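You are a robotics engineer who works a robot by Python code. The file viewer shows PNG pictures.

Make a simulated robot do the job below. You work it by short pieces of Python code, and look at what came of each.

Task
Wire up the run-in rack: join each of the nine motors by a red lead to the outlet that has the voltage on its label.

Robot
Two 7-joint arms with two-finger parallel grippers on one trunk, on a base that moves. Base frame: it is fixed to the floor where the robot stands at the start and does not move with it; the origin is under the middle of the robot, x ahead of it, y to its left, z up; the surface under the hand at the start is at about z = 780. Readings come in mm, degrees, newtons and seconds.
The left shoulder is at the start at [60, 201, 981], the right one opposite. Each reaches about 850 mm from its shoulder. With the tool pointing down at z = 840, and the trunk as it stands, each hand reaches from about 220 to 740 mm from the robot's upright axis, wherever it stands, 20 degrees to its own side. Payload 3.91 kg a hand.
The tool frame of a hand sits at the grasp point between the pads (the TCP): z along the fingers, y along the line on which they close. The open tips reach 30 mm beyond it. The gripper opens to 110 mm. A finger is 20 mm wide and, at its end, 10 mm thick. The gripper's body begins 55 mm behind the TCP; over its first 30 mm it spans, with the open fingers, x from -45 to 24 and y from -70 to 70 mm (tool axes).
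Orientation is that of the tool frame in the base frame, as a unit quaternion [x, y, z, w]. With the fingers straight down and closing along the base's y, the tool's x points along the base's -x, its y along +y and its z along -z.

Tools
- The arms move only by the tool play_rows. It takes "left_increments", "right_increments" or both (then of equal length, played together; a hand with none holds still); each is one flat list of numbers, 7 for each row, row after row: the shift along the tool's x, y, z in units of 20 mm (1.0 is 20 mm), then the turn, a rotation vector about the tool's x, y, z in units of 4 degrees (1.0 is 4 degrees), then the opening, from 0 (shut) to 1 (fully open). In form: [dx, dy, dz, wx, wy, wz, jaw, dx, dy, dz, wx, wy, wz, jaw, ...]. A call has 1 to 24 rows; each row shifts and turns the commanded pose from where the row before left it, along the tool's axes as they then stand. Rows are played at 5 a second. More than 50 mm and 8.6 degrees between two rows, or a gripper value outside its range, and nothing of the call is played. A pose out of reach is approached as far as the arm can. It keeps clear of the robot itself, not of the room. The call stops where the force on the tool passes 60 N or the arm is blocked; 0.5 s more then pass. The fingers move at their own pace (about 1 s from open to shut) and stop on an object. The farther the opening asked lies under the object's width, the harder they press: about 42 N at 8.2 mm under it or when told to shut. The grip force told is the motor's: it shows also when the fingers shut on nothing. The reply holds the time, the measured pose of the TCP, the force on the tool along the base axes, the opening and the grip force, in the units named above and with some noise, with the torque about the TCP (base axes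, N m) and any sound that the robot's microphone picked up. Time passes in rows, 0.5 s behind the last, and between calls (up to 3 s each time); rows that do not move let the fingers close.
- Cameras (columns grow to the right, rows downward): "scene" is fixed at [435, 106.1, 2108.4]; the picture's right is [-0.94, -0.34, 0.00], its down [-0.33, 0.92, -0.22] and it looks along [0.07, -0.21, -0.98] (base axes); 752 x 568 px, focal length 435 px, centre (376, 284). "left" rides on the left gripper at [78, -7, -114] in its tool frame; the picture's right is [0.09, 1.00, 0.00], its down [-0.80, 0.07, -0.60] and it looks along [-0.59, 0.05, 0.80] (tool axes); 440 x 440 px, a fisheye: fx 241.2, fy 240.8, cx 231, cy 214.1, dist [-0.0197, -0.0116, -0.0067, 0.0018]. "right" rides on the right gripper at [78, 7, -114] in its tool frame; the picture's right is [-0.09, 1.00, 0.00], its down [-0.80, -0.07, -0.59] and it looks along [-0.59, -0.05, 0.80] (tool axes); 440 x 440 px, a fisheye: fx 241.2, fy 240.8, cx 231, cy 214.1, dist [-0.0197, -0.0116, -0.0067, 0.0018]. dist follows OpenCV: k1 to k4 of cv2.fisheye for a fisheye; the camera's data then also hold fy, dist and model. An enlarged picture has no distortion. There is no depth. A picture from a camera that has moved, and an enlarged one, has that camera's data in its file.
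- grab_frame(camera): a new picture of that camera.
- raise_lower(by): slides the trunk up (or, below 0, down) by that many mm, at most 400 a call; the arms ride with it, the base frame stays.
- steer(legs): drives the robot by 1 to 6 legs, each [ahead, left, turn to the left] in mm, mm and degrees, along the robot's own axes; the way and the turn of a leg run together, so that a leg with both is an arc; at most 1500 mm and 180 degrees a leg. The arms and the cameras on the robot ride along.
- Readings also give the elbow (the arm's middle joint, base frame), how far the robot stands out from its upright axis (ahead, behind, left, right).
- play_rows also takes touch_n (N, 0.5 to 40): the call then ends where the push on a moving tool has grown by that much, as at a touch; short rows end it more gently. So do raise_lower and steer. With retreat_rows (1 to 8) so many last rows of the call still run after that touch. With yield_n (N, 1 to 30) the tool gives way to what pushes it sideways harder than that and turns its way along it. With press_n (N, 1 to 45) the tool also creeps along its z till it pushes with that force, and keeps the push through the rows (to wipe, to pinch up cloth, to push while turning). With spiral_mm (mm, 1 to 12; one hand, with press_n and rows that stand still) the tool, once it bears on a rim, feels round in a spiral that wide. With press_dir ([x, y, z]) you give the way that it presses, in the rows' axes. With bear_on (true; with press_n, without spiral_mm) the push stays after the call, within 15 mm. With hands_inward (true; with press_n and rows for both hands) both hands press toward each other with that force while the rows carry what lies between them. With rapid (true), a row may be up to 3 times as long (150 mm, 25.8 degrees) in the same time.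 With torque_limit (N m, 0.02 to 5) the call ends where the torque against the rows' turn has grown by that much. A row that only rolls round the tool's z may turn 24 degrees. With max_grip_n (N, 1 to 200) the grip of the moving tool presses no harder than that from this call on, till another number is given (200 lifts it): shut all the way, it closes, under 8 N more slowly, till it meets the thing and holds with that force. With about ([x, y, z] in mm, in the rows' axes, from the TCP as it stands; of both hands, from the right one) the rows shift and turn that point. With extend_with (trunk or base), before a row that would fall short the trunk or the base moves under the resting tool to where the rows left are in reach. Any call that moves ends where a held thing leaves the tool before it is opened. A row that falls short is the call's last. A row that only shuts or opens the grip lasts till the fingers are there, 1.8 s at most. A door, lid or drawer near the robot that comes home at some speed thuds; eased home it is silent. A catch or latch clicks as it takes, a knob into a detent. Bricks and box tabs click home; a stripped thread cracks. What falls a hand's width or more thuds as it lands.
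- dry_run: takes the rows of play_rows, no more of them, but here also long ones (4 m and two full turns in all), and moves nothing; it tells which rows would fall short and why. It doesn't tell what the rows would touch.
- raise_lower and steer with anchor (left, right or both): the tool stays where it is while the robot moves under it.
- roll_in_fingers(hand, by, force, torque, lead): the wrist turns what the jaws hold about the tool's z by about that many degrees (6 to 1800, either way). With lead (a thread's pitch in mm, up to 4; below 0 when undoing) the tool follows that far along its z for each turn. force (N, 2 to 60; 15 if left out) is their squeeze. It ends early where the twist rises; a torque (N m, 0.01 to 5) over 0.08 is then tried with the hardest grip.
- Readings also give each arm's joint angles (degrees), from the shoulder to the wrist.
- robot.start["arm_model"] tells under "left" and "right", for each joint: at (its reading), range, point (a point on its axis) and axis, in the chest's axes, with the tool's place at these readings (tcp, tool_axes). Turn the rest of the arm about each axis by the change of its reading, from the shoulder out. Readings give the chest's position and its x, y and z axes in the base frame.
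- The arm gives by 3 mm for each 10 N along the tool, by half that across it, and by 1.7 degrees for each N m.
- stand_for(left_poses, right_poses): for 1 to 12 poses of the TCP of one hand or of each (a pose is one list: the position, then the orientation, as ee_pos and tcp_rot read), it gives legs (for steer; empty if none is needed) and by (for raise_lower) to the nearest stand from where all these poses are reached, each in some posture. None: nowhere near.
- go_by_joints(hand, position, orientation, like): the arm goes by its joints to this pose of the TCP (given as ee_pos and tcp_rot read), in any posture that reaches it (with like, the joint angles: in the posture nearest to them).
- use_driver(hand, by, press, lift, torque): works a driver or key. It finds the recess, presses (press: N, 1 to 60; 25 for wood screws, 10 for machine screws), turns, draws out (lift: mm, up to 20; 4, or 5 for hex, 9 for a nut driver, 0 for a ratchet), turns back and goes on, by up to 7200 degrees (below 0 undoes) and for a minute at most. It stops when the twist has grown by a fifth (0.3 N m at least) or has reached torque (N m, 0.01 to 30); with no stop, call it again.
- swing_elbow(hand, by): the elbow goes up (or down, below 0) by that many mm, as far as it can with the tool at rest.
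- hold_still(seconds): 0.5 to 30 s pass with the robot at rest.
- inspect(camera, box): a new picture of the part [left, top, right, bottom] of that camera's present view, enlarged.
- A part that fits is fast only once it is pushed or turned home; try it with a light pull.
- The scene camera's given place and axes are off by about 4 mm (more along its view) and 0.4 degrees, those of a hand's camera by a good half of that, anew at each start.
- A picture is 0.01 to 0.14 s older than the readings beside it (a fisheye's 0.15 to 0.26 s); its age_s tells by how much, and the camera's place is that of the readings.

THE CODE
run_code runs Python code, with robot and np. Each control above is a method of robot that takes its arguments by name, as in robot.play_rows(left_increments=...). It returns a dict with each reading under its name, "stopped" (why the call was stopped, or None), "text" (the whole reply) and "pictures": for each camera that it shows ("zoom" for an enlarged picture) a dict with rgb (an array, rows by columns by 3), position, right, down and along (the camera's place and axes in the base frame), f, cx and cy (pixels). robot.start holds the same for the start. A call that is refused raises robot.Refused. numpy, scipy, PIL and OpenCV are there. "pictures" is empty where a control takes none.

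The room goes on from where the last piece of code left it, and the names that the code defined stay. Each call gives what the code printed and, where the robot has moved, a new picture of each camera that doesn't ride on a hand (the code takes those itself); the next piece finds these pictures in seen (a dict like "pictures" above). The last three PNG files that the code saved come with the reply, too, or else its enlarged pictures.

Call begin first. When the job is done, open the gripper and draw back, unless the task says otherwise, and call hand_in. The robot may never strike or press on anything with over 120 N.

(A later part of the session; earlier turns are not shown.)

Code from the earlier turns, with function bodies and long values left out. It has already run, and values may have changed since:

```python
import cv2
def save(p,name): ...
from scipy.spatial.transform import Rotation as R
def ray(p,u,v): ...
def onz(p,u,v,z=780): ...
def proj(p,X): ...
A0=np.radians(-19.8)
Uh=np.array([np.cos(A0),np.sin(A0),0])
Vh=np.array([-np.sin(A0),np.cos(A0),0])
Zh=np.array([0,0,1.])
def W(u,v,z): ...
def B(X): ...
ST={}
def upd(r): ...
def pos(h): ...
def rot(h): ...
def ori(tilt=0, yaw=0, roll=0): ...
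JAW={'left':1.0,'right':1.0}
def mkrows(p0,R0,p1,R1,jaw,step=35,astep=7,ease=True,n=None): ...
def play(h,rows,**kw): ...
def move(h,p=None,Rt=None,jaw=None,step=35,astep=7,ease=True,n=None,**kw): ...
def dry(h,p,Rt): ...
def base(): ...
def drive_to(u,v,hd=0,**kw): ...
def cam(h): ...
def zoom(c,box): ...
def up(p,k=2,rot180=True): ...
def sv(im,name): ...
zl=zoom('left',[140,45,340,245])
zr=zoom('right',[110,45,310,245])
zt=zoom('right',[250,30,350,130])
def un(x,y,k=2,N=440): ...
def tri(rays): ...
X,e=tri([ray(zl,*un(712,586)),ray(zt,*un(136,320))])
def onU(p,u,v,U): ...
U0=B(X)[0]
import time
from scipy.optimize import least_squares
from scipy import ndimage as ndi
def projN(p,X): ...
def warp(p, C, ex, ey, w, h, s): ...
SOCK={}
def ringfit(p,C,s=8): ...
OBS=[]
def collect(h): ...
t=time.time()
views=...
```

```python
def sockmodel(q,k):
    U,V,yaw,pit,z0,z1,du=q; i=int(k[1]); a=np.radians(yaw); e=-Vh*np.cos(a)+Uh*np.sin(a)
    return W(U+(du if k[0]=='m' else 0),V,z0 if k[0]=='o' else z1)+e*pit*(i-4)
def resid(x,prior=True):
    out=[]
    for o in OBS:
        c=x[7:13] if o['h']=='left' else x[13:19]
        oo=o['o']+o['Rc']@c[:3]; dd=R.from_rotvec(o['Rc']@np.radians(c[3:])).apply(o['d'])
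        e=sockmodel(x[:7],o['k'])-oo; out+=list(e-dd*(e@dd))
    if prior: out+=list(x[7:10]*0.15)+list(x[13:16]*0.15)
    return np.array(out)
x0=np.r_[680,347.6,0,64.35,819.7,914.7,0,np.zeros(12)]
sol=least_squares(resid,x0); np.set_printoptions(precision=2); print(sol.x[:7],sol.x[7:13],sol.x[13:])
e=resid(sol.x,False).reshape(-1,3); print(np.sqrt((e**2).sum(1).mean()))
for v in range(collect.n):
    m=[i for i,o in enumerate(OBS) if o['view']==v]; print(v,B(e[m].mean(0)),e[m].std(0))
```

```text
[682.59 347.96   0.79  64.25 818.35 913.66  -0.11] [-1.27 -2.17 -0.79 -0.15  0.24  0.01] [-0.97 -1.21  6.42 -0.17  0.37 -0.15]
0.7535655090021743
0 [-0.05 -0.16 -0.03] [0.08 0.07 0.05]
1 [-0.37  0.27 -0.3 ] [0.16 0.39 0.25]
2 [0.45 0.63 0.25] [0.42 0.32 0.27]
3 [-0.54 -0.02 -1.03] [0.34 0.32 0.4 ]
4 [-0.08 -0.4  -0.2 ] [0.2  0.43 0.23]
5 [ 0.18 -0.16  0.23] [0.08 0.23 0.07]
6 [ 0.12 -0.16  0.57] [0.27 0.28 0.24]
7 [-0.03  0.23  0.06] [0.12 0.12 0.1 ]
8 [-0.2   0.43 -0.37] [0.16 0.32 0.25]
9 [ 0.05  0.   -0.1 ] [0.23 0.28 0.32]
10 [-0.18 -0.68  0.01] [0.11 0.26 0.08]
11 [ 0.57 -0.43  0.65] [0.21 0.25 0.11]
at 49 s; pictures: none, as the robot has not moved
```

```python
for v in range(collect.n):
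    m=[o for o in OBS if o['view']==v]; print(v,B(np.mean([o['o'] for o in m],0)),np.std([o['o'] for o in m],0))
def resid2(x,prior=True,wv=0.15,useF=True):
    out=[]
    for o in OBS:
        c=x[7:13] if o['h']=='left' else x[13:19]; fk=x[19:22] if o['h']=='left' else x[22:25]
        pv=x[25+6*o['view']:31+6*o['view']]
        dc=o['Rc'].T@o['d']; th=np.arccos(dc[2]); ph=np.arctan2(dc[1],dc[0])
        if useF:
            xy=th*np.array([np.cos(ph),np.sin(ph)])*(1+fk[0]/100+fk[1]/100*th**2); th=np.linalg.norm(xy); ph=np.arctan2(xy[1],xy[0])
        dc=np.array([np.sin(th)*np.cos(ph),np.sin(th)*np.sin(ph),np.cos(th)])
        oo=o['o']+o['Rc']@c[:3]+pv[:3]; dd=R.from_rotvec(o['Rc']@np.radians(c[3:])+np.radians(pv[3:])).apply(o['Rc']@dc)
        e=sockmodel(x[:7],o['k'])-oo; out+=list(e-dd*(e@dd))
    if prior:
        out+=list(x[7:10]*0.04)+list(x[13:16]*0.04)+list(x[19:25]*0.02)
        P=x[25:].reshape(-1,6); out+=list((P[:,:3]*wv).ravel())+list((P[:,3:]*wv*5).ravel())
    return np.array(out)
for useF in(False,True):
    s2=least_squares(lambda x:resid2(x,useF=useF),np.r_[sol.x,np.zeros(6+6*collect.n)]); x=s2.x
    print(x[:7],x[7:13],x[13:19],x[19:25]); e=resid2(x,False,useF=useF).reshape(-1,3); print(np.sqrt((e**2).sum(1).mean())); print(x[25:].reshape(-1,6))
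```

```text
0 [ 400.17  492.68 1004.9 ] [0. 0. 0.]
1 [ 404.65  229.01 1001.6 ] [0. 0. 0.]
2 [460.89 442.69 933.  ] [0. 0. 0.]
3 [470.46 561.35 956.5 ] [0. 0. 0.]
4 [463.07 433.7  962.5 ] [0. 0. 0.]
5 [ 450.33  406.48 1060.1 ] [0. 0. 0.]
6 [ 414.65  573.78 1018.8 ] [0. 0. 0.]
7 [463.78 228.61 935.7 ] [0. 0. 0.]
8 [468.73 116.25 954.6 ] [0. 0. 0.]
9 [464.09 255.51 962.6 ] [0. 0. 0.]
10 [ 452.58  273.9  1059.2 ] [0. 0. 0.]
11 [ 416.46  126.23 1019.9 ] [0. 0. 0.]
[681.66 347.89   0.48  64.2  819.08 914.38  -0.03] [-0.33 -0.82 -1.46 -0.04 -0.06  0.09] [-0.4   0.32  5.87  0.02  0.16 -0.02] [ 0.  0.  0.  0. -0. -0.]
0.05826680859016951
[[ 0.49 -0.29 -0.54 -0.04 -0.06  0.04]
 [-0.84  0.46  1.05  0.04  0.22  0.05]
 [ 1.92 -0.02 -0.31 -0.01  0.    0.01]
 [-0.94  0.59 -0.03  0.11  0.04 -0.  ]
 [-0.61 -0.45  0.02  0.03 -0.04 -0.06]
 [-0.31 -0.57  0.51 -0.07  0.   -0.02]
 [ 0.03  0.19  1.   -0.02 -0.11  0.  ]
 [-0.61  0.26 -0.37 -0.07 -0.02  0.08]
 [ 0.96  1.01 -0.63  0.03  0.04  0.04]
 [-0.13 -0.47 -0.5   0.05 -0.08 -0.08]
 [-0.32 -0.46 -0.09 -0.06  0.03 -0.1 ]
 [ 0.37 -0.26 -0.12  0.01 -0.06 -0.01]]
[681.71 347.89   0.48  64.18 819.03 914.3   -0.05] [-0.32 -0.91 -1.68 -0.04 -0.07  0.09] [-0.39  0.19  5.74  0.02  0.16 -0.02] [-0.13  0.04 -0.   -0.1   0.06 -0.  ]
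0.05791856596044291
[[ 0.44 -0.26 -0.54 -0.04 -0.06  0.04]
 [-0.89  0.51  1.04  0.04  0.22  0.05]
 [ 1.92 -0.03 -0.32 -0.01 -0.01  0.01]
 [-0.9   0.56 -0.02  0.12  0.04 -0.01]
 [-0.57 -0.48  0.03  0.02 -0.03 -0.05]
 [-0.34 -0.54  0.5  -0.08  0.01 -0.02]
 [ 0.01  0.19  1.   -0.02 -0.11 -0.01]
 [-0.6   0.28 -0.35 -0.07 -0.03  0.07]
 [ 1.01  0.98 -0.61  0.02  0.05  0.06]
 [-0.1  -0.47 -0.49  0.06 -0.08 -0.09]
 [-0.33 -0.48 -0.12 -0.05  0.04 -0.1 ]
 [ 0.36 -0.26 -0.12  0.01 -0.06 -0.  ]]
at 49 s; pictures: none, as the robot has not moved
```

```python
s2=least_squares(lambda x:resid2(x,useF=False),s2.x); xc=s2.x
for k in SOCK: SOCK[k]=sockmodel(xc[:7],k)
CAL={'left':xc[7:13].copy(),'right':xc[13:19].copy()}
A0=A0+np.radians(xc[2]); Uh=np.array([np.cos(A0),np.sin(A0),0]); Vh=np.array([-np.sin(A0),np.cos(A0),0])
for k in SOCK: print(k,B(SOCK[k]),end='; ')
def fixp(h,p,ref):
    Rc=np.c_[ref['right'],ref['down'],ref['along']]; c=CAL[h]; Q=R.from_rotvec(Rc@np.radians(c[3:])); q=dict(p)
    q['position']=np.array(p['position'])+Rc@c[:3]
    for k in('right','down','along'): q[k]=Q.apply(np.array(p[k]))
    return q
RAW={}
def cam(h):
    p=robot.grab_frame(camera=h)['pictures'][h]
    if h=='scene': return p
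    RAW[h]=p; return fixp(h,p,p)
def zoom(c,box):
    z=robot.inspect(camera=c,box=[int(round(x)) for x in box])['pictures']['zoom']
    return z if c=='scene' else fixp(c,z,RAW[c])
def look(h,X,half=30,p=None):
    # enlarged picture round the world point X, half-width in mm
    p=p or cam(h); uv=proj(p,X); d=np.linalg.norm(X-p['position'])
    if h=='scene':
        a=max(47,435*half/d); b=a*752/568; u=np.clip(uv[0],b,752-b); v=np.clip(uv[1],a,568-a); return zoom(h,[u-b,v-a,u+b,v+a])
    a=min(200,max(37,241*half/d)); u=np.clip(uv[0],a,440-a); v=np.clip(uv[1],a,440-a)
    return zoom(h,[u-a,v-a,u+a,v+a])
def top(p,C,w=160,h=160,s=5,grid=20):
    im=warp(p,C,-Vh,-Uh,w,h,s).copy(); b=B(C); H,Wd=im.shape[:2]
    if grid:
        for v in np.arange(np.ceil((b[1]-w/2)/grid)*grid,b[1]+w/2,grid):
            x=int(round((b[1]-v)*s+(Wd-1)/2)); cv2.line(im,(x,0),(x,8),(255,255,0),1); cv2.putText(im,'%d'%v,(x-12,20),0,0.38,(255,255,0),1)
            for u in np.arange(np.ceil((b[0]-h/2)/grid)*grid,b[0]+h/2,grid):
                y=int(round((b[0]-u)*s+(H-1)/2)); cv2.circle(im,(x,y),1,(255,255,0),-1)
        for u in np.arange(np.ceil((b[0]-h/2)/grid)*grid,b[0]+h/2,grid):
            y=int(round((b[0]-u)*s+(H-1)/2)); cv2.putText(im,'%d'%u,(2,y+4),0,0.38,(255,255,0),1)
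    return im
move('right',W(450,150,1080),ori(10))
move('left',W(500,500,900),ori(0)); print(ST['left_joint angles'])
p=cam('left'); save(p,'a.png')
z=look('left',W(460,490,786),45); save(z,'b.png'); z1=z
sv(top(z,W(460,490,786),100,100,8,10),'c.png')
```

```text
o0 [684.54 598.97 819.08]; m0 [684.51 598.97 914.38]; o1 [684.54 534.78 819.08]; m1 [684.51 534.78 914.38]; o2 [684.54 470.58 819.08]; m2 [684.51 470.58 914.38]; o3 [684.54 406.39 819.08]; m3 [684.51 406.39 914.38]; o4 [684.54 342.19 819.08]; m4 [684.51 342.19 914.38]; o5 [684.54 277.99 819.08]; m5 [684.51 277.99 914.38]; o6 [684.54 213.8  819.08]; m6 [684.51 213.8  914.38]; o7 [684.54 149.6  819.08]; m7 [684.51 149.6  914.38]; o8 [684.54  85.41 819.08]; m8 [684.51  85.41 914.38]; [13.6, 45.6, 41.9, 83.4, -49.2, 75.3, 40.8]
at 54 s; pictures: scene, a.png, b.png, c.png
```

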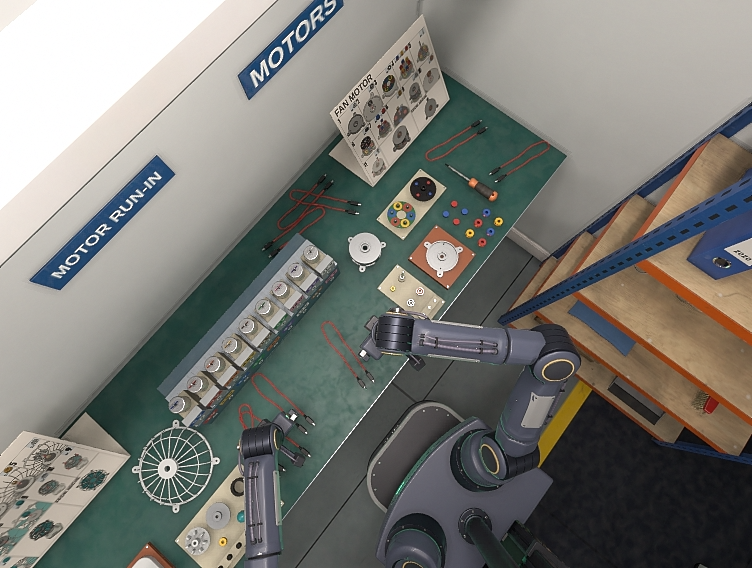

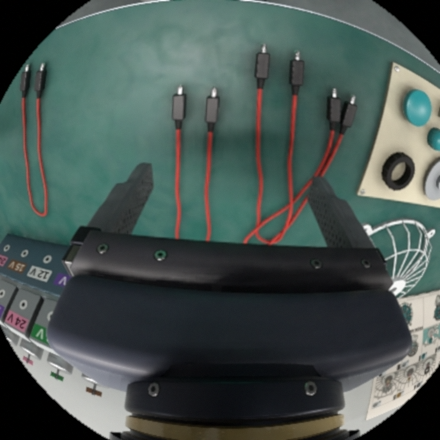

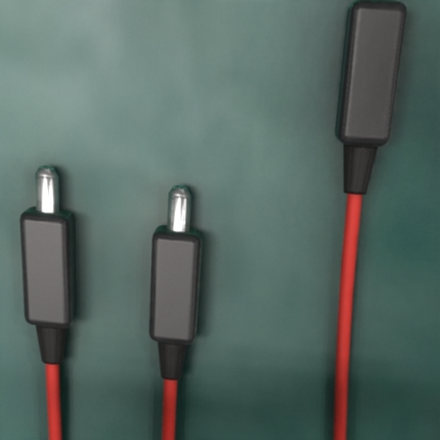

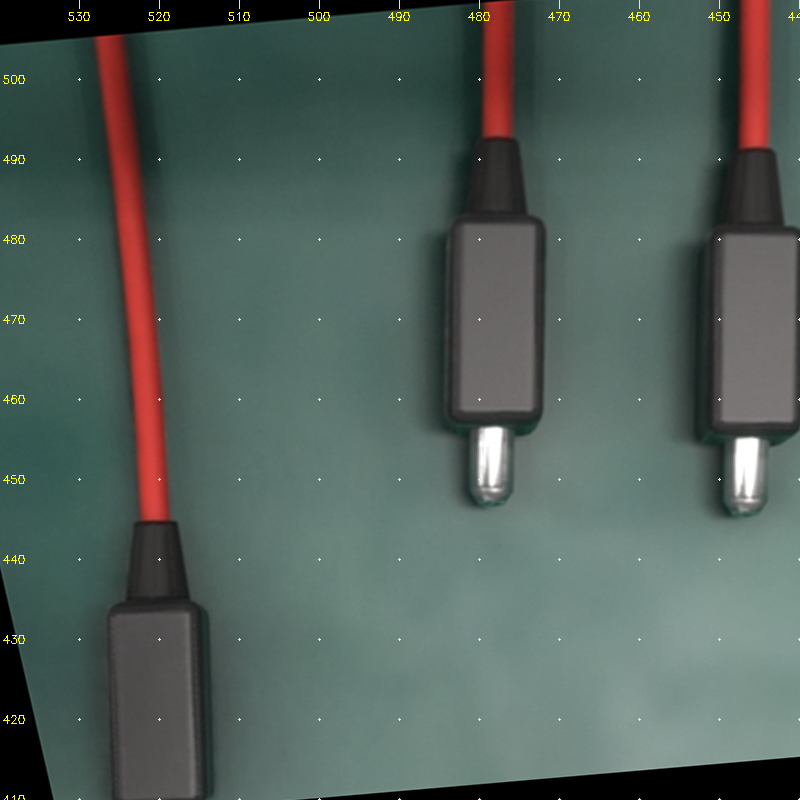

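```python
move('left',W(520,400,860),ori(0),jaw=0.2)
print(dry('right',W(450,270,900),ori(45,75)))
move('right',W(450,270,900),ori(45,75)); print(ST['right_joint angles'],ST['left_opening'])
p=cam('right'); sv(up(p),'a.png')
z=look('right',W(520,400,845),45); sv(up(z),'b.png'); zf=z
z=look('right',W(468,446,786),30); sv(up(z),'c.png'); z2=z
print(B(pos('left')))
```

```text
miss left 3.1 mm 0.3 deg at [517.88 401.04 858.  ]
every row is in reach
[51.3, 63.6, 82.3, 106.8, -57.8, 50.9, -30.8] 22.1
[517.76 400.78 857.9 ]
at 59 s; pictures: scene, a.png, b.png, c.png
```

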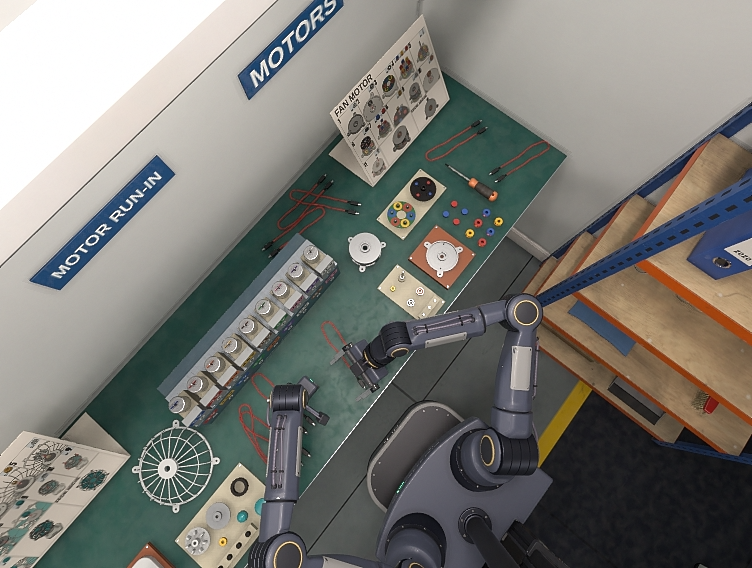

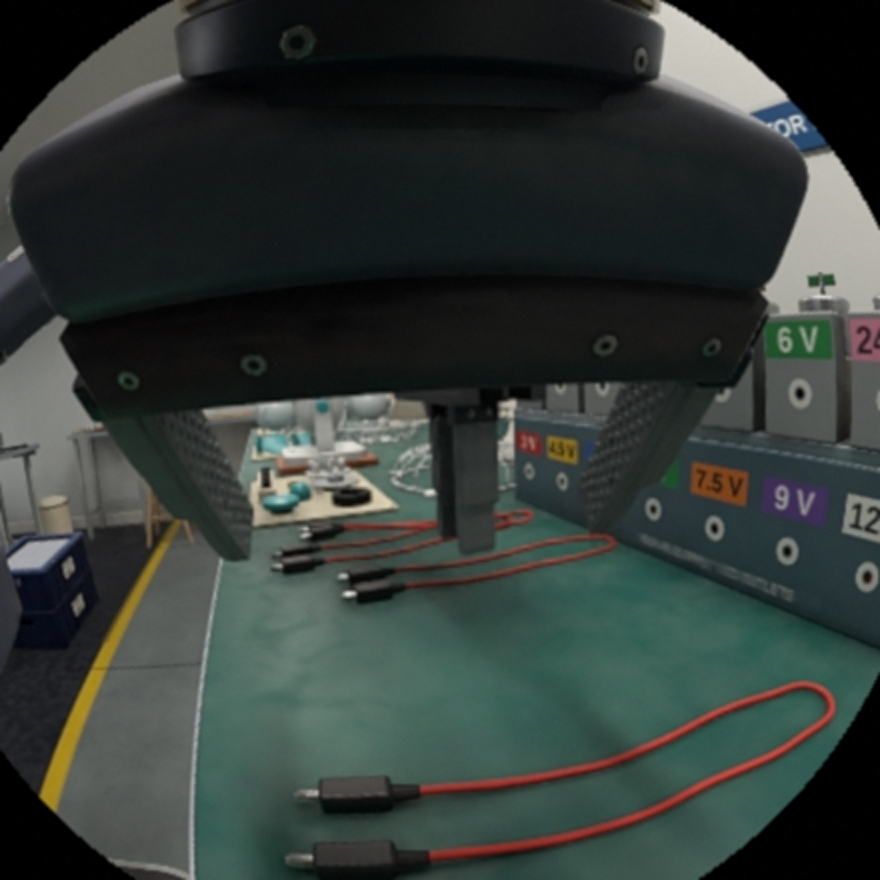

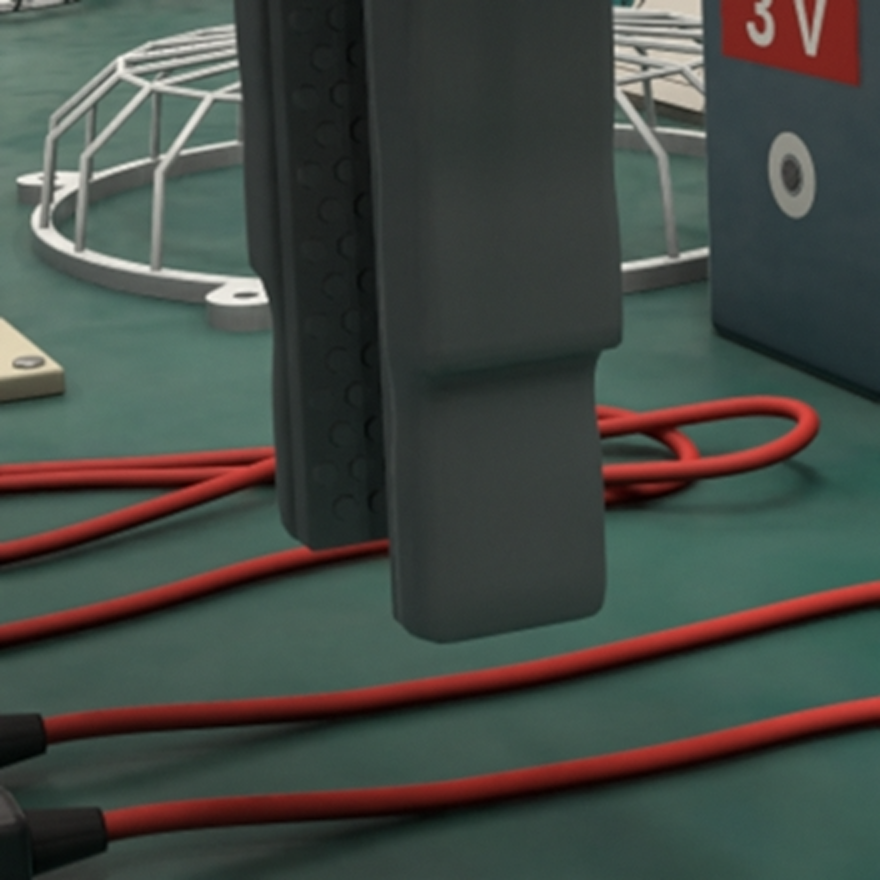

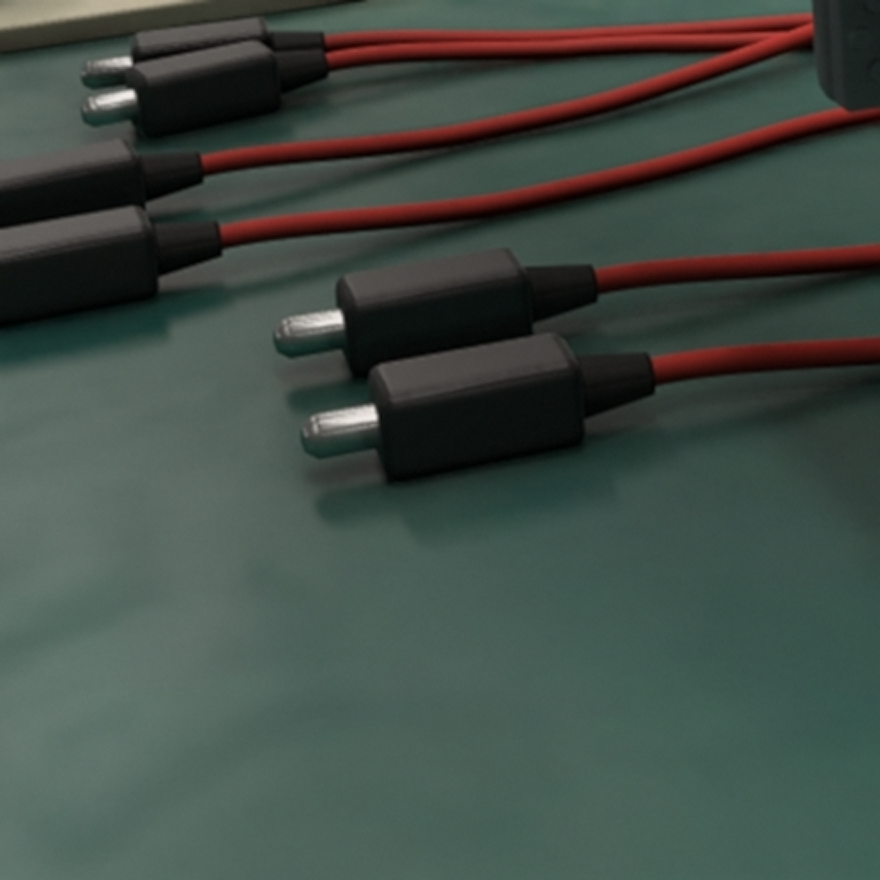

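```python
def side(p,C,ex,ey=None,w=60,h=60,s=12,grid=5):
    ey=-Zh if ey is None else ey
    im=warp(p,C,ex,ey,w,h,s).copy(); H,Wd=im.shape[:2]
    for a in np.arange(-int(w/2/grid)*grid,w/2,grid):
        x=int(round(a*s+(Wd-1)/2)); cv2.putText(im,'%d'%a,(x-8,12),0,0.38,(255,255,0),1)
        for b in np.arange(-int(h/2/grid)*grid,h/2,grid):
            y=int(round(b*s+(H-1)/2)); cv2.circle(im,(x,y),2 if a==0 and b==0 else 1,(255,255,0),-1)
    for b in np.arange(-int(h/2/grid)*grid,h/2,grid):
        y=int(round(b*s+(H-1)/2)); cv2.putText(im,'%d'%(-b),(2,y+4),0,0.38,(255,255,0),1)
    return im
sv(side(zf,pos('left')-15*Vh-20*Zh,Uh),'a.png')
X,e=tri([ray(z2,*un(301,437)),ray(z1,47,166)]); print(B(X),e)
X,e=tri([ray(z2,*un(654,368)),ray(z1,53,363)]); print(B(X),e)
sv(side(z2,W(468,446.3-6,786),Uh),'b.png')
move('right',W(430,150,1050),ori(20,20))
move('left',W(520,390,822),ori(0),jaw=0.11)
r=move('left',W(520,390,803),ori(0),step=2,ease=False,touch_n=3); print(r['text'])
print(B(pos('left')))
move('left',W(520,390,850),ori(0))
```

```text
[446.83 446.73 784.88] [1.2, 1.2]
[493.04 445.64 784.87] [1.4, 1.4]
  miss left 4.0 mm 0.3 deg at [522.84 387.2  822.4 ]
STOPPED: stopped in row 9 (left hand): the force on the tool changed by as much as was asked; the commanded pose now lies on the row's line, as far along as the tool got
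  miss left 7.6 mm 0.3 deg at [519.9  390.73 810.6 ]
time: 65.5
left_ee_pos: [619.9, 196.7, 810.6]
left_tcp_rot: [0.168, 0.986, 0.0, -0.003]
left_ft_force: [0.0, 0.7, -0.4]
left_moment: [-0.01, -0.01, 0.03]
left_opening: 11.8
left_grasp_force: 0.0
left_joint angles: [1.0, 63.2, 36.9, 74.5, -55.6, 70.5, 51.1]
left_elbow: [521.4, 473.1, 1125.0]
right_ee_pos: [455.4, 0.5, 1051.1]
right_tcp_rot: [-0.008, 0.985, 0.002, 0.173]
right_ft_force: [-0.8, -0.2, 0.9]
right_moment: [-0.01, 0.02, 0.01]
right_opening: 110.0
right_grasp_force: 0.1
right_joint angles: [55.3, 23.0, 84.7, 98.1, -44.7, 72.2, 14.1]
right_elbow: [82.6, -79.2, 1236.2]
left joints allow a turn about the tool's z of: [230.0, -180.0]
trunk travel left (down, up): [-424.0, 166.0]
robot x, y, heading: [95.3, 354.0, -19.7]
stands out: [603.0, 287.0, 338.0, 492.0]
chest position: [96.5, 352.5, 978.8]
chest axes: [[0.9402, -0.3406, -0.0021], [0.3406, 0.9402, 0.0006], [0.0018, -0.0013, 1.0]]
stopped in row 9 (left hand): the force on the tool changed by as much as was asked; the commanded pose now lies on the row's line, as far along as the tool got
[519.9  390.73 810.6 ]
at 66 s; pictures: scene, a.png, b.png
```

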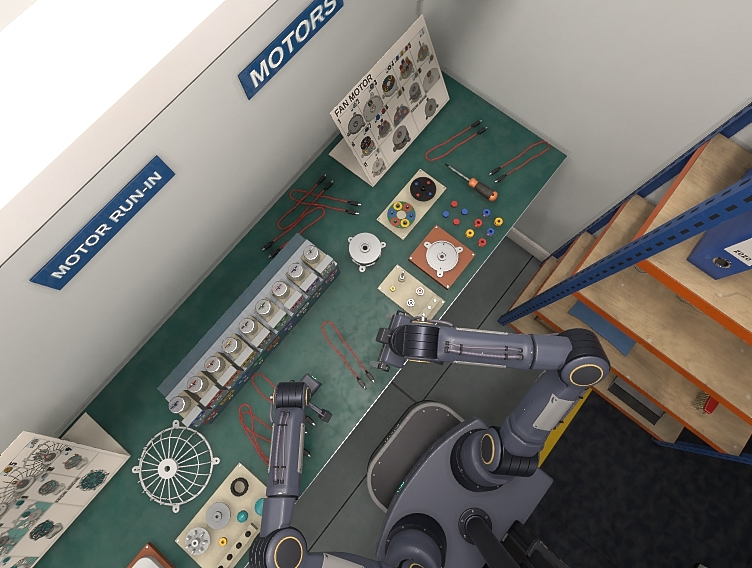

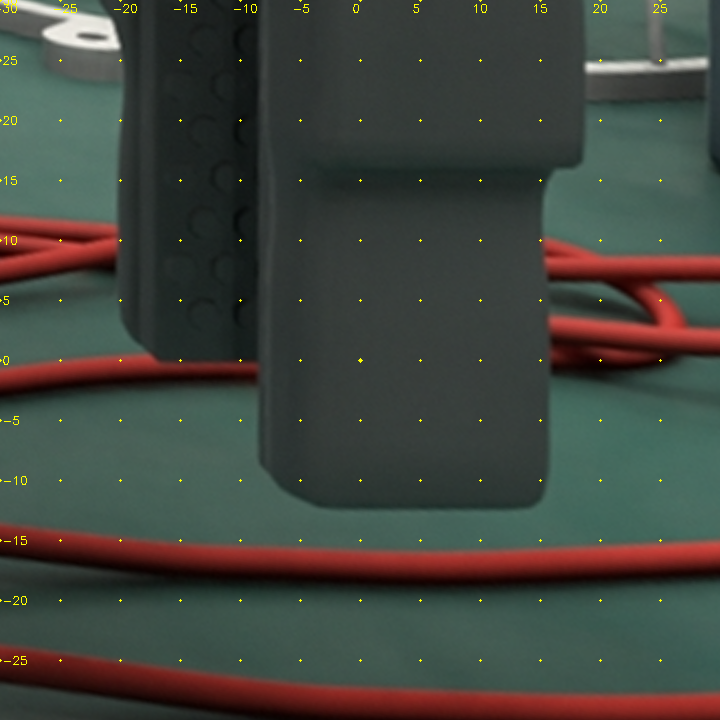

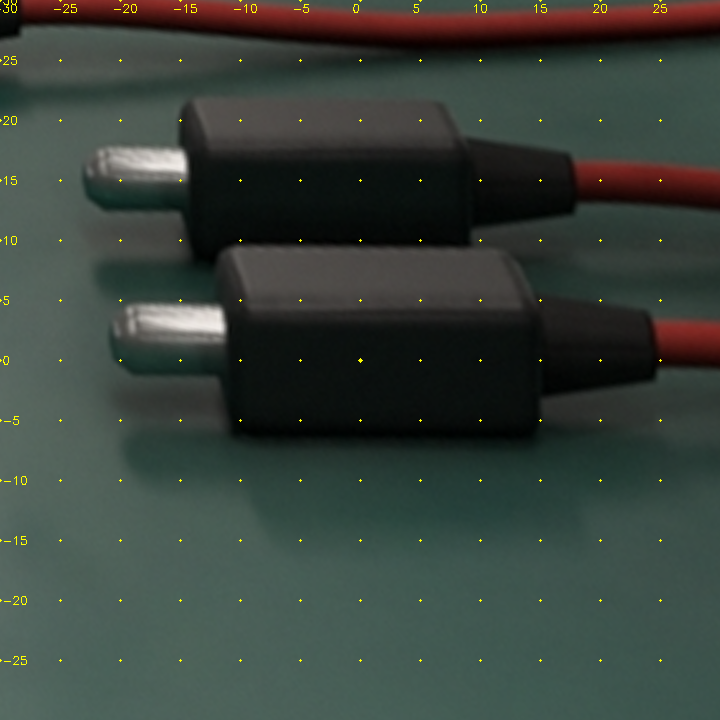

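```python
from scipy.optimize import minimize
ZT=780.0
def dirv(yaw): a=A0+np.radians(yaw); return np.array([np.cos(a),np.sin(a),0])
def plugparts(C,ax,upv):
    s=np.cross(upv,ax); parts=[]
    parts.append(np.array([C+ax*a+s*b+upv*c for a0 in(-1,1) for b0 in(-1,1) for c0 in(-1,1) for a,b,c in[(a0*13,b0*5,c0*5),(a0*12,b0*6,c0*5),(a0*12,b0*5,c0*6)]]))
    an=np.linspace(0,2*np.pi,12,endpoint=False)
    cyl=lambda L:np.array([C+ax*a+r*(s*np.cos(t)+upv*np.sin(t)) for a,r in L for t in an])
    parts.append(cyl([(-13,3.9),(-23,2.6)])); parts.append(cyl([(13,2.75),(21,2.75),(23,1.5)]))
    return parts
def silh(p,parts,shape,k=1):
    m=np.zeros(shape[:2],np.uint8)
    for P in parts:
        uv=(projN(p,P)+0.5)*k-0.5; cv2.fillConvexPoly(m,cv2.convexHull(np.round(uv*16).astype(np.int32)),255,cv2.LINE_AA,4)
    return m
def overlay(p,parts,k=2):
    im=cv2.resize(p['rgb'],None,fx=k,fy=k,interpolation=cv2.INTER_CUBIC)
    for P in parts:
        uv=(projN(p,P)+0.5)*k-0.5; cv2.polylines(im,[cv2.convexHull(np.round(uv*16).astype(np.int32))],True,(255,255,0),1,cv2.LINE_AA,4)
    return im
def fitplug(p,u,v,yaw,search=6,ysearch=20):
    im=ndi.gaussian_filter(p['rgb'].astype(float),(0.8,0.8,0)); f=(im[...,1]-im[...,0])/(im[...,1]+im[...,0]+12)
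    m0=silh(p,plugparts(W(u,v,ZT+6),dirv(yaw),Zh)[:1],im.shape)>128
    bg=np.median(f[ndi.binary_dilation(m0,iterations=40)&~m0]); 
    thr=min(0.09,0.45*bg); w=np.clip((thr-f)/(0.6*abs(thr)+1e-3),-1,1); w[f<-0.22]=-0.3
    def cost(x): return -(silh(p,plugparts(W(x[0],x[1],ZT+6),dirv(x[2]),Zh)[:2],im.shape)*w).sum()/255/m0.sum()
    best=min(([u+a,v+b,yaw+c] for a in np.arange(-search,search+.1,3) for b in np.arange(-search,search+.1,3) for c in np.arange(-ysearch,ysearch+.1,10)),key=cost)
    s=minimize(cost,best,method='Nelder-Mead',options=dict(initial_simplex=np.array(best)+np.r_[np.zeros((1,3)),np.diag([2,2,5])],xatol=0.05,fatol=1e-4))
    return s.x,-s.fun
x,sc=fitplug(z1,470,478,180); print(x,sc)
move('left',W(540,580,920),ori(0),jaw=0.8)
p=cam('left'); sv(top(p,W(540,560,783),300,320,2.6),'a.png')
z=look('left',W(465,595,786),35); sv(top(z,W(465,595,786),80,80,10,10),'b.png')
z=look('left',W(600,560,786),80); sv(up(z),'c.png')
```

```text
[468.36 477.77 180.14] 0.8409845000064347
at 69 s; pictures: scene, a.png, b.png, c.png
```

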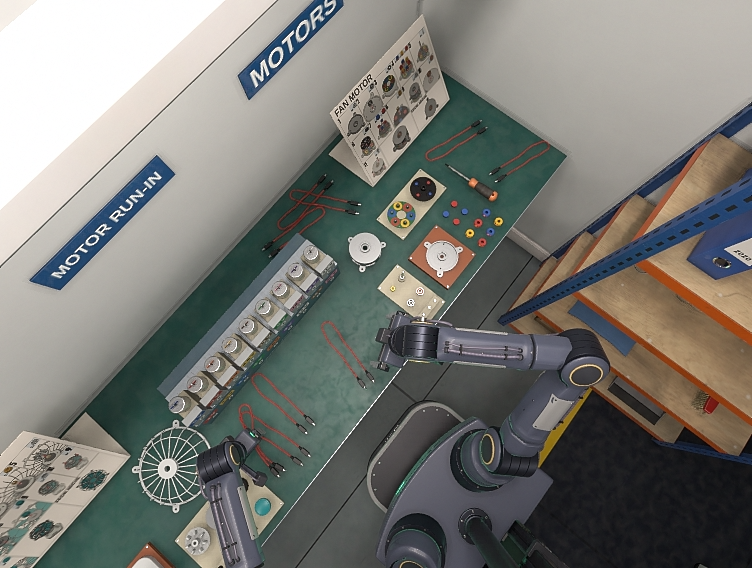

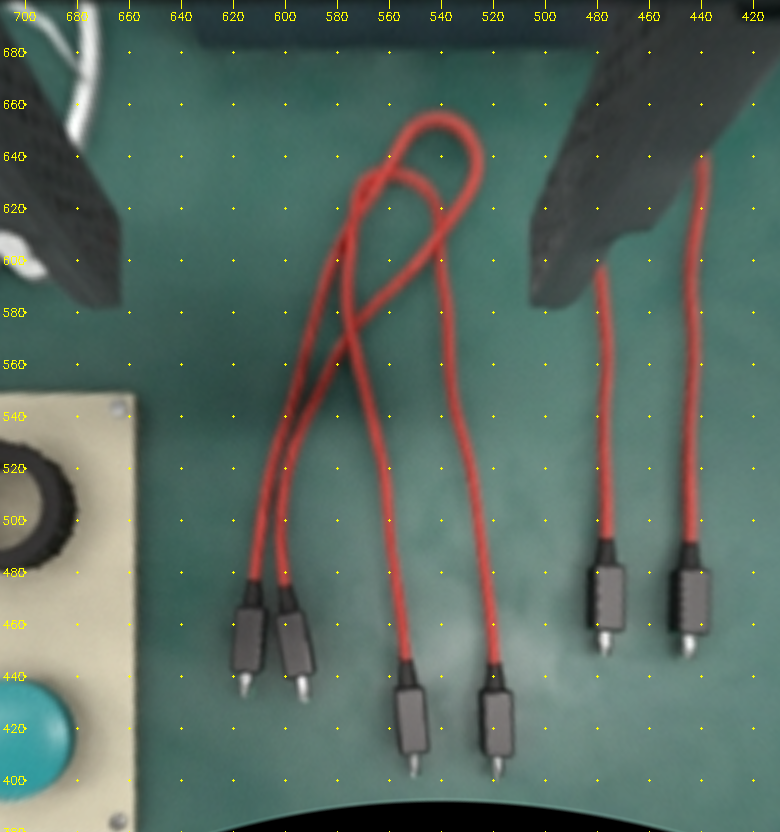

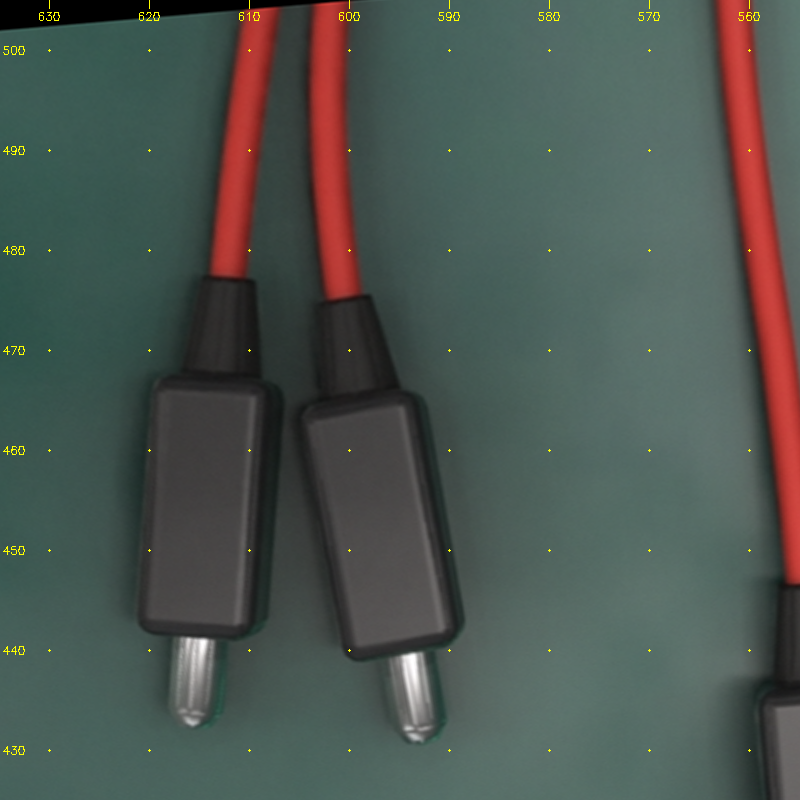

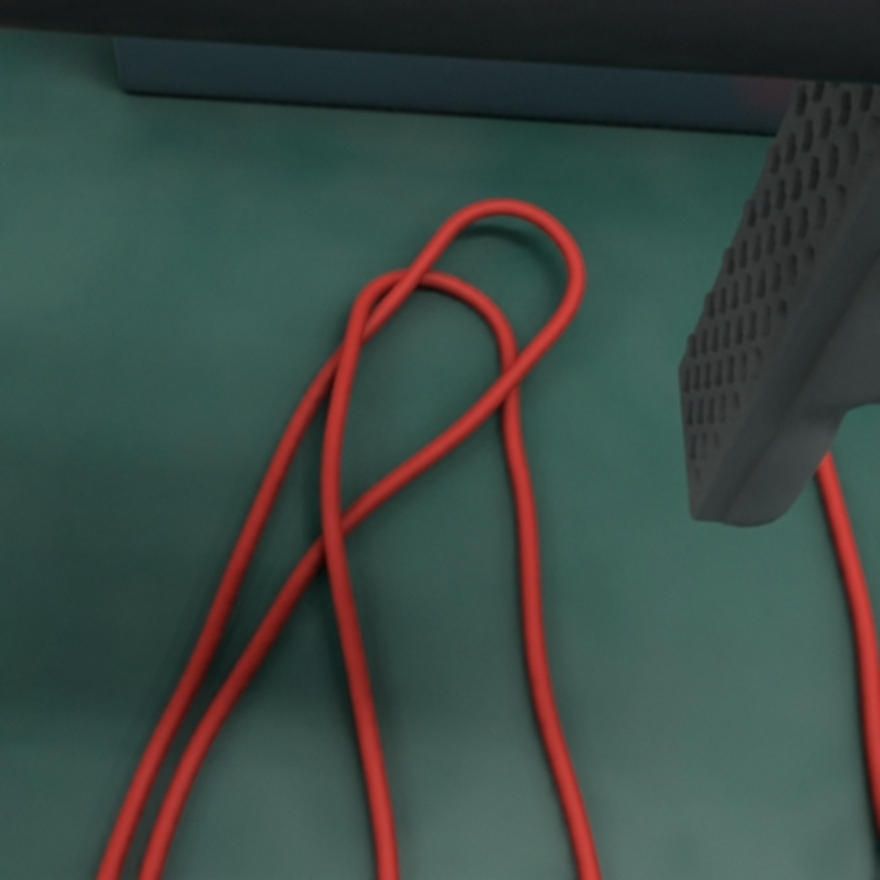

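```python
AM=robot.start['arm_model']
def fk(h,q,chest=None):
    m=AM[h]; P=np.array(m['point'],float); Ax=np.array(m['axis'],float); Rm=np.eye(3); t=np.zeros(3); pts=[]
    for i in range(7):
        pts.append(Rm@P[i]+t)
        Q=R.from_rotvec(Ax[i]/np.linalg.norm(Ax[i])*np.radians(q[i]-m['at'][i])).as_matrix()
        t=t+Rm@(P[i]-Q@P[i]); Rm=Rm@Q
    cp,ca=chest if chest is not None else (np.array(ST['chest position']),np.array(ST['chest axes']).T)
    return cp+ca@(Rm@np.array(m['tcp'])+t),R.from_matrix(ca@Rm@np.array(m['tool_axes']).T),[cp+ca@p for p in pts]
for h in('left','right'):
    p,Rr,pts=fk(h,ST[h+'_joint angles']); print(p-pos(h),np.degrees((Rr.inv()*rot(h)).magnitude()),pts[3],ST[h+'_elbow'])
def chest_at(u,v,hd=0,z=None):
    a=A0+np.radians(hd); return (W(u,v,ST['chest position'][2] if z is None else z),R.from_euler('z',a).as_matrix())
def ik(h,p,Rt,q0,chest=None,wmid=0.3,wq=0.1):
    rg=np.array(AM[h]['range']); mid=rg.mean(1); hw=(rg[:,1]-rg[:,0])/2; q0=np.clip(q0,rg[:,0]+2,rg[:,1]-2)
    def f(q):
        a,b,_=fk(h,q,chest); return np.r_[a-p,np.degrees((b.inv()*Rt).as_rotvec())*4,wmid*((q-mid)/hw)**3,wq*(q-q0)/hw]
    s=least_squares(f,q0,bounds=(rg[:,0]+1,rg[:,1]-1),max_nfev=80); return s.x,np.linalg.norm(s.fun[:6])
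TILT=27
def grasp_pose(u,v,yaw,dz=0,t=None,back=0.5):
    t=TILT if t is None else t; Rt=ori(t,yaw); T=W(u,v,ZT+1.5+10*np.sin(np.radians(t))+dz)-back*dirv(yaw)
    return T-30*Rt.apply([0,0,1]),Rt
np.set_printoptions(precision=1)
for z in(980,1060,1140):
  for h,j7s in(('left',(-150,150)),('right',(-150,150))):
    for j7 in j7s:
        q,e=ik(h,*grasp_pose(467,446,180),np.array([0,40,20,80,-30,90,j7]),chest_at(-30,360,0,z)); print(z,h,q,round(e,1),B(fk(h,q,chest_at(-30,360,0,z))[2][3]))
    q,e=ik(h,*grasp_pose(671,470,0,33),np.array([0,40,20,80,-30,50,20]),chest_at(-30,360,0,z)); print('   ins',z,h,q,round(e,1))
```

```text
[-0.18  1.07 -0.34] 0.13161396634917633 [ 488.04  591.59 1173.93] [484.9, 591.6, 1175.7]
[ 0.31  0.21 -0.03] 0.0829532611529916 [  83.18  -78.04 1234.35] [80.8, -78.3, 1234.4]
980 left [   1.9   66.4   28.7   61.8  -34.3   91.9 -146.5] 0.0 [ 337.9  617.9 1104.4]
980 left [-38.5  79.9 -65.8  61.8  43.2  95.5 169.1] 0.0 [ 289.   387.4 1107.2]
   ins 980 left [ -9.2  57.1   3.2  66.1 -41.8  39.5  34.4] 0.0
980 right [ -20.1   81.5   22.2   36.8  -24.    97.7 -140.6] 0.0 [ 342.5  249.6 1066.8]
980 right [ -51.7  103.4 -101.3   55.    88.3  114.   171. ] 45.1 [232.4 428.  995.8]
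   ins 980 right [-27.7  79.4   8.   34.4 -44.9  57.8  45.2] 0.0
1060 left [  -1.9   72.3   14.5   60.5  -26.8   81.6 -152.8] 0.0 [ 350.4  586.8 1160.7]
1060 left [-34.8  87.1 -62.2  60.5  46.   88.3 169.1] 0.0 [ 305.8  386.7 1142.9]
   ins 1060 left [ -7.   64.8   1.9  66.5 -47.8  31.6  40.4] 0.0
1060 right [ -17.8   89.5   22.5   35.   -27.3   91.7 -142.2] 0.0 [ 350.4  254.9 1099. ]
1060 right [-49.8 108.6 -95.5  54.4  90.  105.7 171. ] 45.6 [ 235.3  425.7 1043.5]
   ins 1060 right [-27.3  86.    1.3  35.  -40.9  49.5  47.1] 0.0
1140 left [   3.9   83.4   21.9   55.1  -37.9   79.  -150.6] 0.0 [ 363.6  596.4 1169.5]
1140 left [-29.3  94.4 -57.6  55.1  46.4  81.9 171. ] 0.0 [ 322.3  397.6 1172.9]
   ins 1140 left [ -6.7  74.3  -3.1  63.  -48.4  24.2  43.2] 0.0
1140 right [ -17.4  100.1   20.    26.   -27.3   88.8 -146.2] 0.0 [ 346.2  272.6 1119.1]
1140 right [-46.9 112.8 -88.4  51.7  90.   95.9 171. ] 50.0 [ 241.7  417.2 1095.3]
   ins 1140 right [-25.2  95.8   0.7  29.1 -42.5  45.1  48.3] 0.0
at 69 s; pictures: none, as the robot has not moved
```

```python
def tip(h): return pos(h)+30*rot(h).apply([0,0,1])
def angs(h):
    M=rot(h).as_matrix(); y=M[:,1]; yaw=np.degrees(np.arctan2(-y@Uh,y@Vh))
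    ref=ST[h+'_joint angles'][6]-25+base()[2]; yaw+=360*np.round((ref-yaw)/360)
    f=dirv(yaw); return np.degrees(np.arctan2(M[:,2]@f,-M[2,2])),yaw
def pose(T,t,yaw): Rt=ori(t,yaw); return np.array(T)-30*Rt.apply([0,0,1]),Rt
def path_rows(h,wps,step=30,astep=7,ease=True):
    t0,y0=angs(h); K=[np.r_[tip(h),t0,y0]]+[np.r_[T,t,y] for T,t,y in wps]
    L=[max(1e-3,np.linalg.norm(b[:3]-a[:3])/step,np.hypot(*(b[3:]-a[3:]))/astep) for a,b in zip(K,K[1:])]
    c=np.r_[0,np.cumsum(L)]; n=int(np.ceil(c[-1])); 
    w=np.r_[0.35,0.7,np.ones(n-1),0.7,0.35] if ease and n>=3 else np.ones(n)
    s=np.cumsum(w)/w.sum()*c[-1]; K=np.array(K)
    p0,R0=pos(h),rot(h); rows=[]
    for x in s:
        k=np.array([np.interp(x,c,K[:,j]) for j in range(5)]); p1,R1=pose(k[:3],k[3],k[4])
        rows.append(list(R0.inv().apply(p1-p0)/20)+list(np.degrees((R0.inv()*R1).as_rotvec())/4)+[JAW[h]]); p0,R0=p1,R1
    return rows
def go(h,wps,jaw=None,step=30,astep=7,ease=True,quiet=False,**kw):
    if jaw is not None: JAW[h]=jaw
    r=play(h,path_rows(h,wps,step,astep,ease),**kw)
    e=np.linalg.norm(tip(h)-wps[-1][0]); ea=np.degrees((rot(h).inv()*ori(*wps[-1][1:])).magnitude())
    if (e>4 or ea>1.5) and not quiet: print('  miss',h,round(e,1),'mm',round(ea,1),'deg at',B(tip(h)),angs(h))
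    return r
def settle(h,T,t,yaw,tol=0.5,n=3):
    for i in range(n):
        e=np.linalg.norm(tip(h)-T); ea=np.degrees((rot(h).inv()*ori(t,yaw)).magnitude())
        if e<tol and ea<0.4: break
        go(h,[(T,t,yaw)],step=10,quiet=True)
def jaw(h,mm,**kw):
    JAW[h]=mm/110; r=play(h,[[0,0,0,0,0,0,JAW[h]]],**kw); return r
def still(s=0.5): return upd(robot.hold_still(seconds=s))
def stat(h): print(h,'tip',B(tip(h)),'ang',np.array(angs(h)),'F',B(ST[h+'_ft_force']),'open',ST[h+'_opening'],'grip',ST[h+'_grasp_force'],'q',ST[h+'_joint angles'])
ZG=ZT+1.5+10*np.sin(np.radians(TILT))
stat('left')
go('left',[(W(500,500,900),0,-90),(W(467,446,850),TILT,-180)],jaw=0.5); still(); stat('left')
z=look('left',W(467,446,786),30); x,sc=fitplug(z,467,446,-180); print(x,sc)
sv(overlay(z,plugparts(W(x[0],x[1],786),dirv(x[2]),Zh)),'a.png'); sv(up(cam('left')),'b.png')
```

```text
left tip [540.9 579.3 890.8] ang [ 0.2 -0. ] F [0.1 0.7 0.5] open 88.5 grip 0.2 q [19.3, 45.6, 41.5, 72.2, -48.6, 80.9, 26.8]
left tip [467.  446.4 850.9] ang [  27.3 -180. ] F [ 0.6 -0.3 -0.1] open 55.6 grip 0.0 q [9.6, 67.4, 54.2, 61.9, -48.7, 105.8, -135.7]
[ 469.8  445.3 -179.7] 0.7968403951508373
at 76 s; pictures: scene, a.png, b.png
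```

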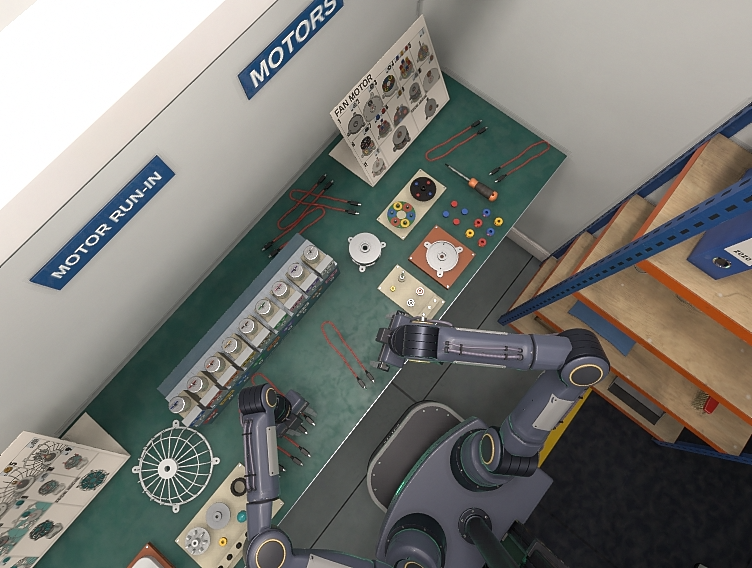

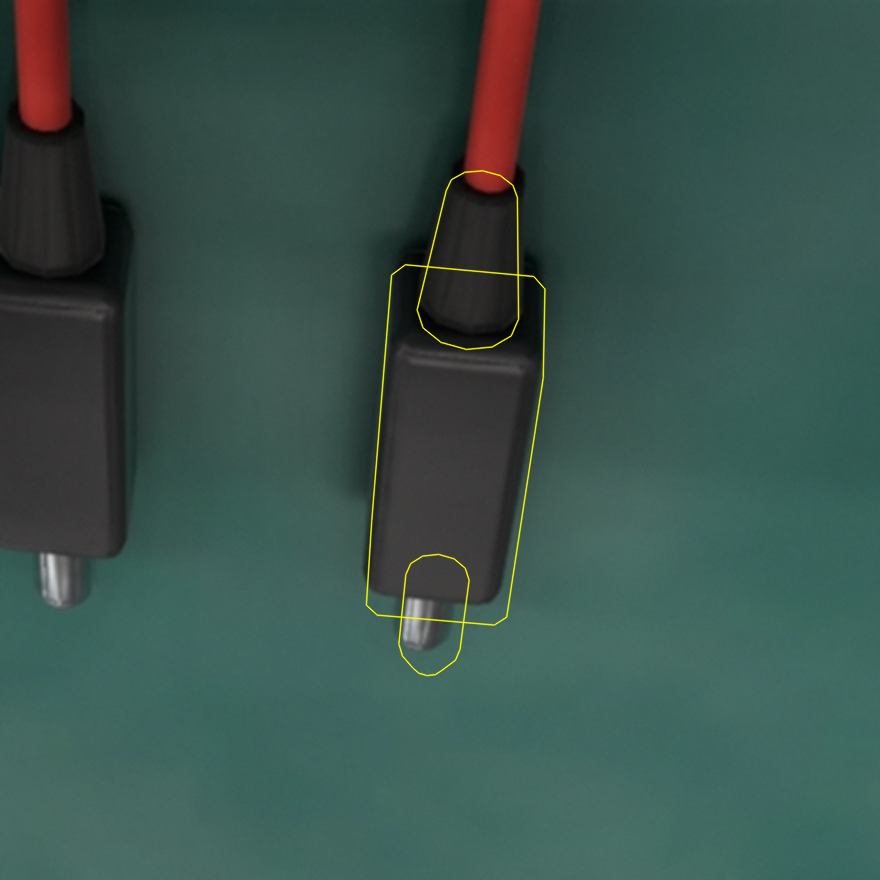

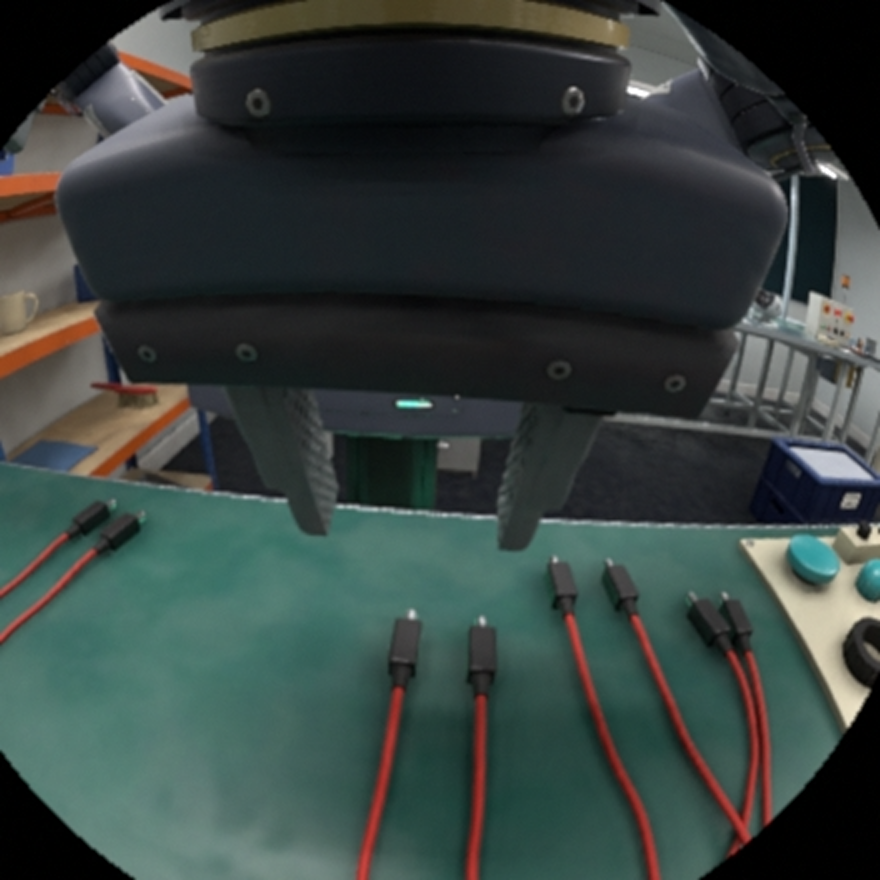

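```python
def edgescore_fn(p,sig=1.5):
    im=np.sqrt(p['rgb'].astype(float)+4)
    gx=ndi.gaussian_filter(im,(sig,sig,0),order=(0,1,0)).astype(np.float32); gy=ndi.gaussian_filter(im,(sig,sig,0),order=(1,0,0)).astype(np.float32)
    cap=0.35/sig
    def score(parts):
        H=[cv2.convexHull(projN(p,P).astype(np.float32))[:,0] for P in parts]; pts=[];ns=[];ws=[]
        for i,hh in enumerate(H):
            a=hh; b=np.roll(hh,-1,0); d=b-a; L=np.linalg.norm(d,axis=1)+1e-9; nn=np.c_[d[:,1],-d[:,0]]/L[:,None]
            k=np.maximum(1,(L/3).astype(int)); idx=np.repeat(np.arange(len(a)),k); fr=np.concatenate([(np.arange(x)+.5)/x for x in k])
            q=a[idx]+d[idx]*fr[:,None]; keep=np.ones(len(q),bool)
            for j,h2 in enumerate(H):
                if j==i: continue
                d2=np.roll(h2,-1,0)-h2; cr=d2[None,:,0]*(q[:,None,1]-h2[None,:,1])-d2[None,:,1]*(q[:,None,0]-h2[None,:,0])
                keep&=~((cr>0).all(1)|(cr<0).all(1))
            pts.append(q[keep]); ns.append(nn[idx][keep]); ws.append((L/k)[idx][keep])
        q=np.concatenate(pts).astype(np.float32); n=np.concatenate(ns); w=np.concatenate(ws)
        g=cv2.remap(gx,q[None,:,0],q[None,:,1],cv2.INTER_LINEAR)[0]*n[:,:1]+cv2.remap(gy,q[None,:,0],q[None,:,1],cv2.INTER_LINEAR)[0]*n[:,1:]
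        return (np.tanh(np.linalg.norm(g,axis=1)/cap)*w).sum()/w.sum()
    return score
def nm(cost,x,st):
    s=minimize(cost,x,method='Nelder-Mead',options=dict(initial_simplex=np.array(x)+np.r_[np.zeros((1,len(x))),np.diag(st)],xatol=0.03,fatol=1e-4)); return s.x,s.fun
def refine(p,x,z=None,rng=4):
    z=ZT+6 if z is None else z
    mk=lambda x:plugparts(W(x[0],x[1],z),dirv(x[2]),Zh)
    sc=edgescore_fn(p,3.0); a=dirv(x[2]); s=np.cross(Zh,a)
    c=[np.r_[B(W(x[0],x[1],0)+a*i+s*j)[:2],x[2]+k] for i in np.arange(-rng,rng+.1,1) for j in(-2,-1,0,1,2) for k in(-4,0,4)]
    x=max(c,key=lambda x:sc(mk(x))); x,_=nm(lambda x:-sc(mk(x)),x,[.7,.7,2]); sc=edgescore_fn(p,1.3); x,f=nm(lambda x:-sc(mk(x)),x,[.3,.3,1])
    return x,-f
x2,sc=refine(z,x); print(x2,sc); sv(overlay(z,plugparts(W(x2[0],x2[1],786),dirv(x2[2]),Zh)),'a.png')
print(refine(z1,[468,446,180]))
T=W(469.5,445.8,ZG)
go('left',[(T+22*Zh,TILT,-180)],jaw=21/110); settle('left',T+22*Zh,TILT,-180); stat('left')
z=look('left',W(469,446,786),30); x2,sc=refine(z,x2); print(x2,sc); sv(overlay(z,plugparts(W(x2[0],x2[1],786),dirv(x2[2]),Zh)),'b.png')
```

```text
[ 472.1  445.7 -181. ] 0.7998620513183469
(array([468.2, 447.4, 178.9]), np.float64(0.94331603519154))
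left tip [469.7 447.  808.2] ang [  26.8 -180.1] F [-0.1 -0.1  0.6] open 21.5 grip 0.0 q [10.6, 70.5, 51.9, 62.9, -50.7, 101.3, -136.6]
[ 473.8  445.6 -180.3] 0.7498579650058135
at 79 s; pictures: scene, a.png, b.png
```

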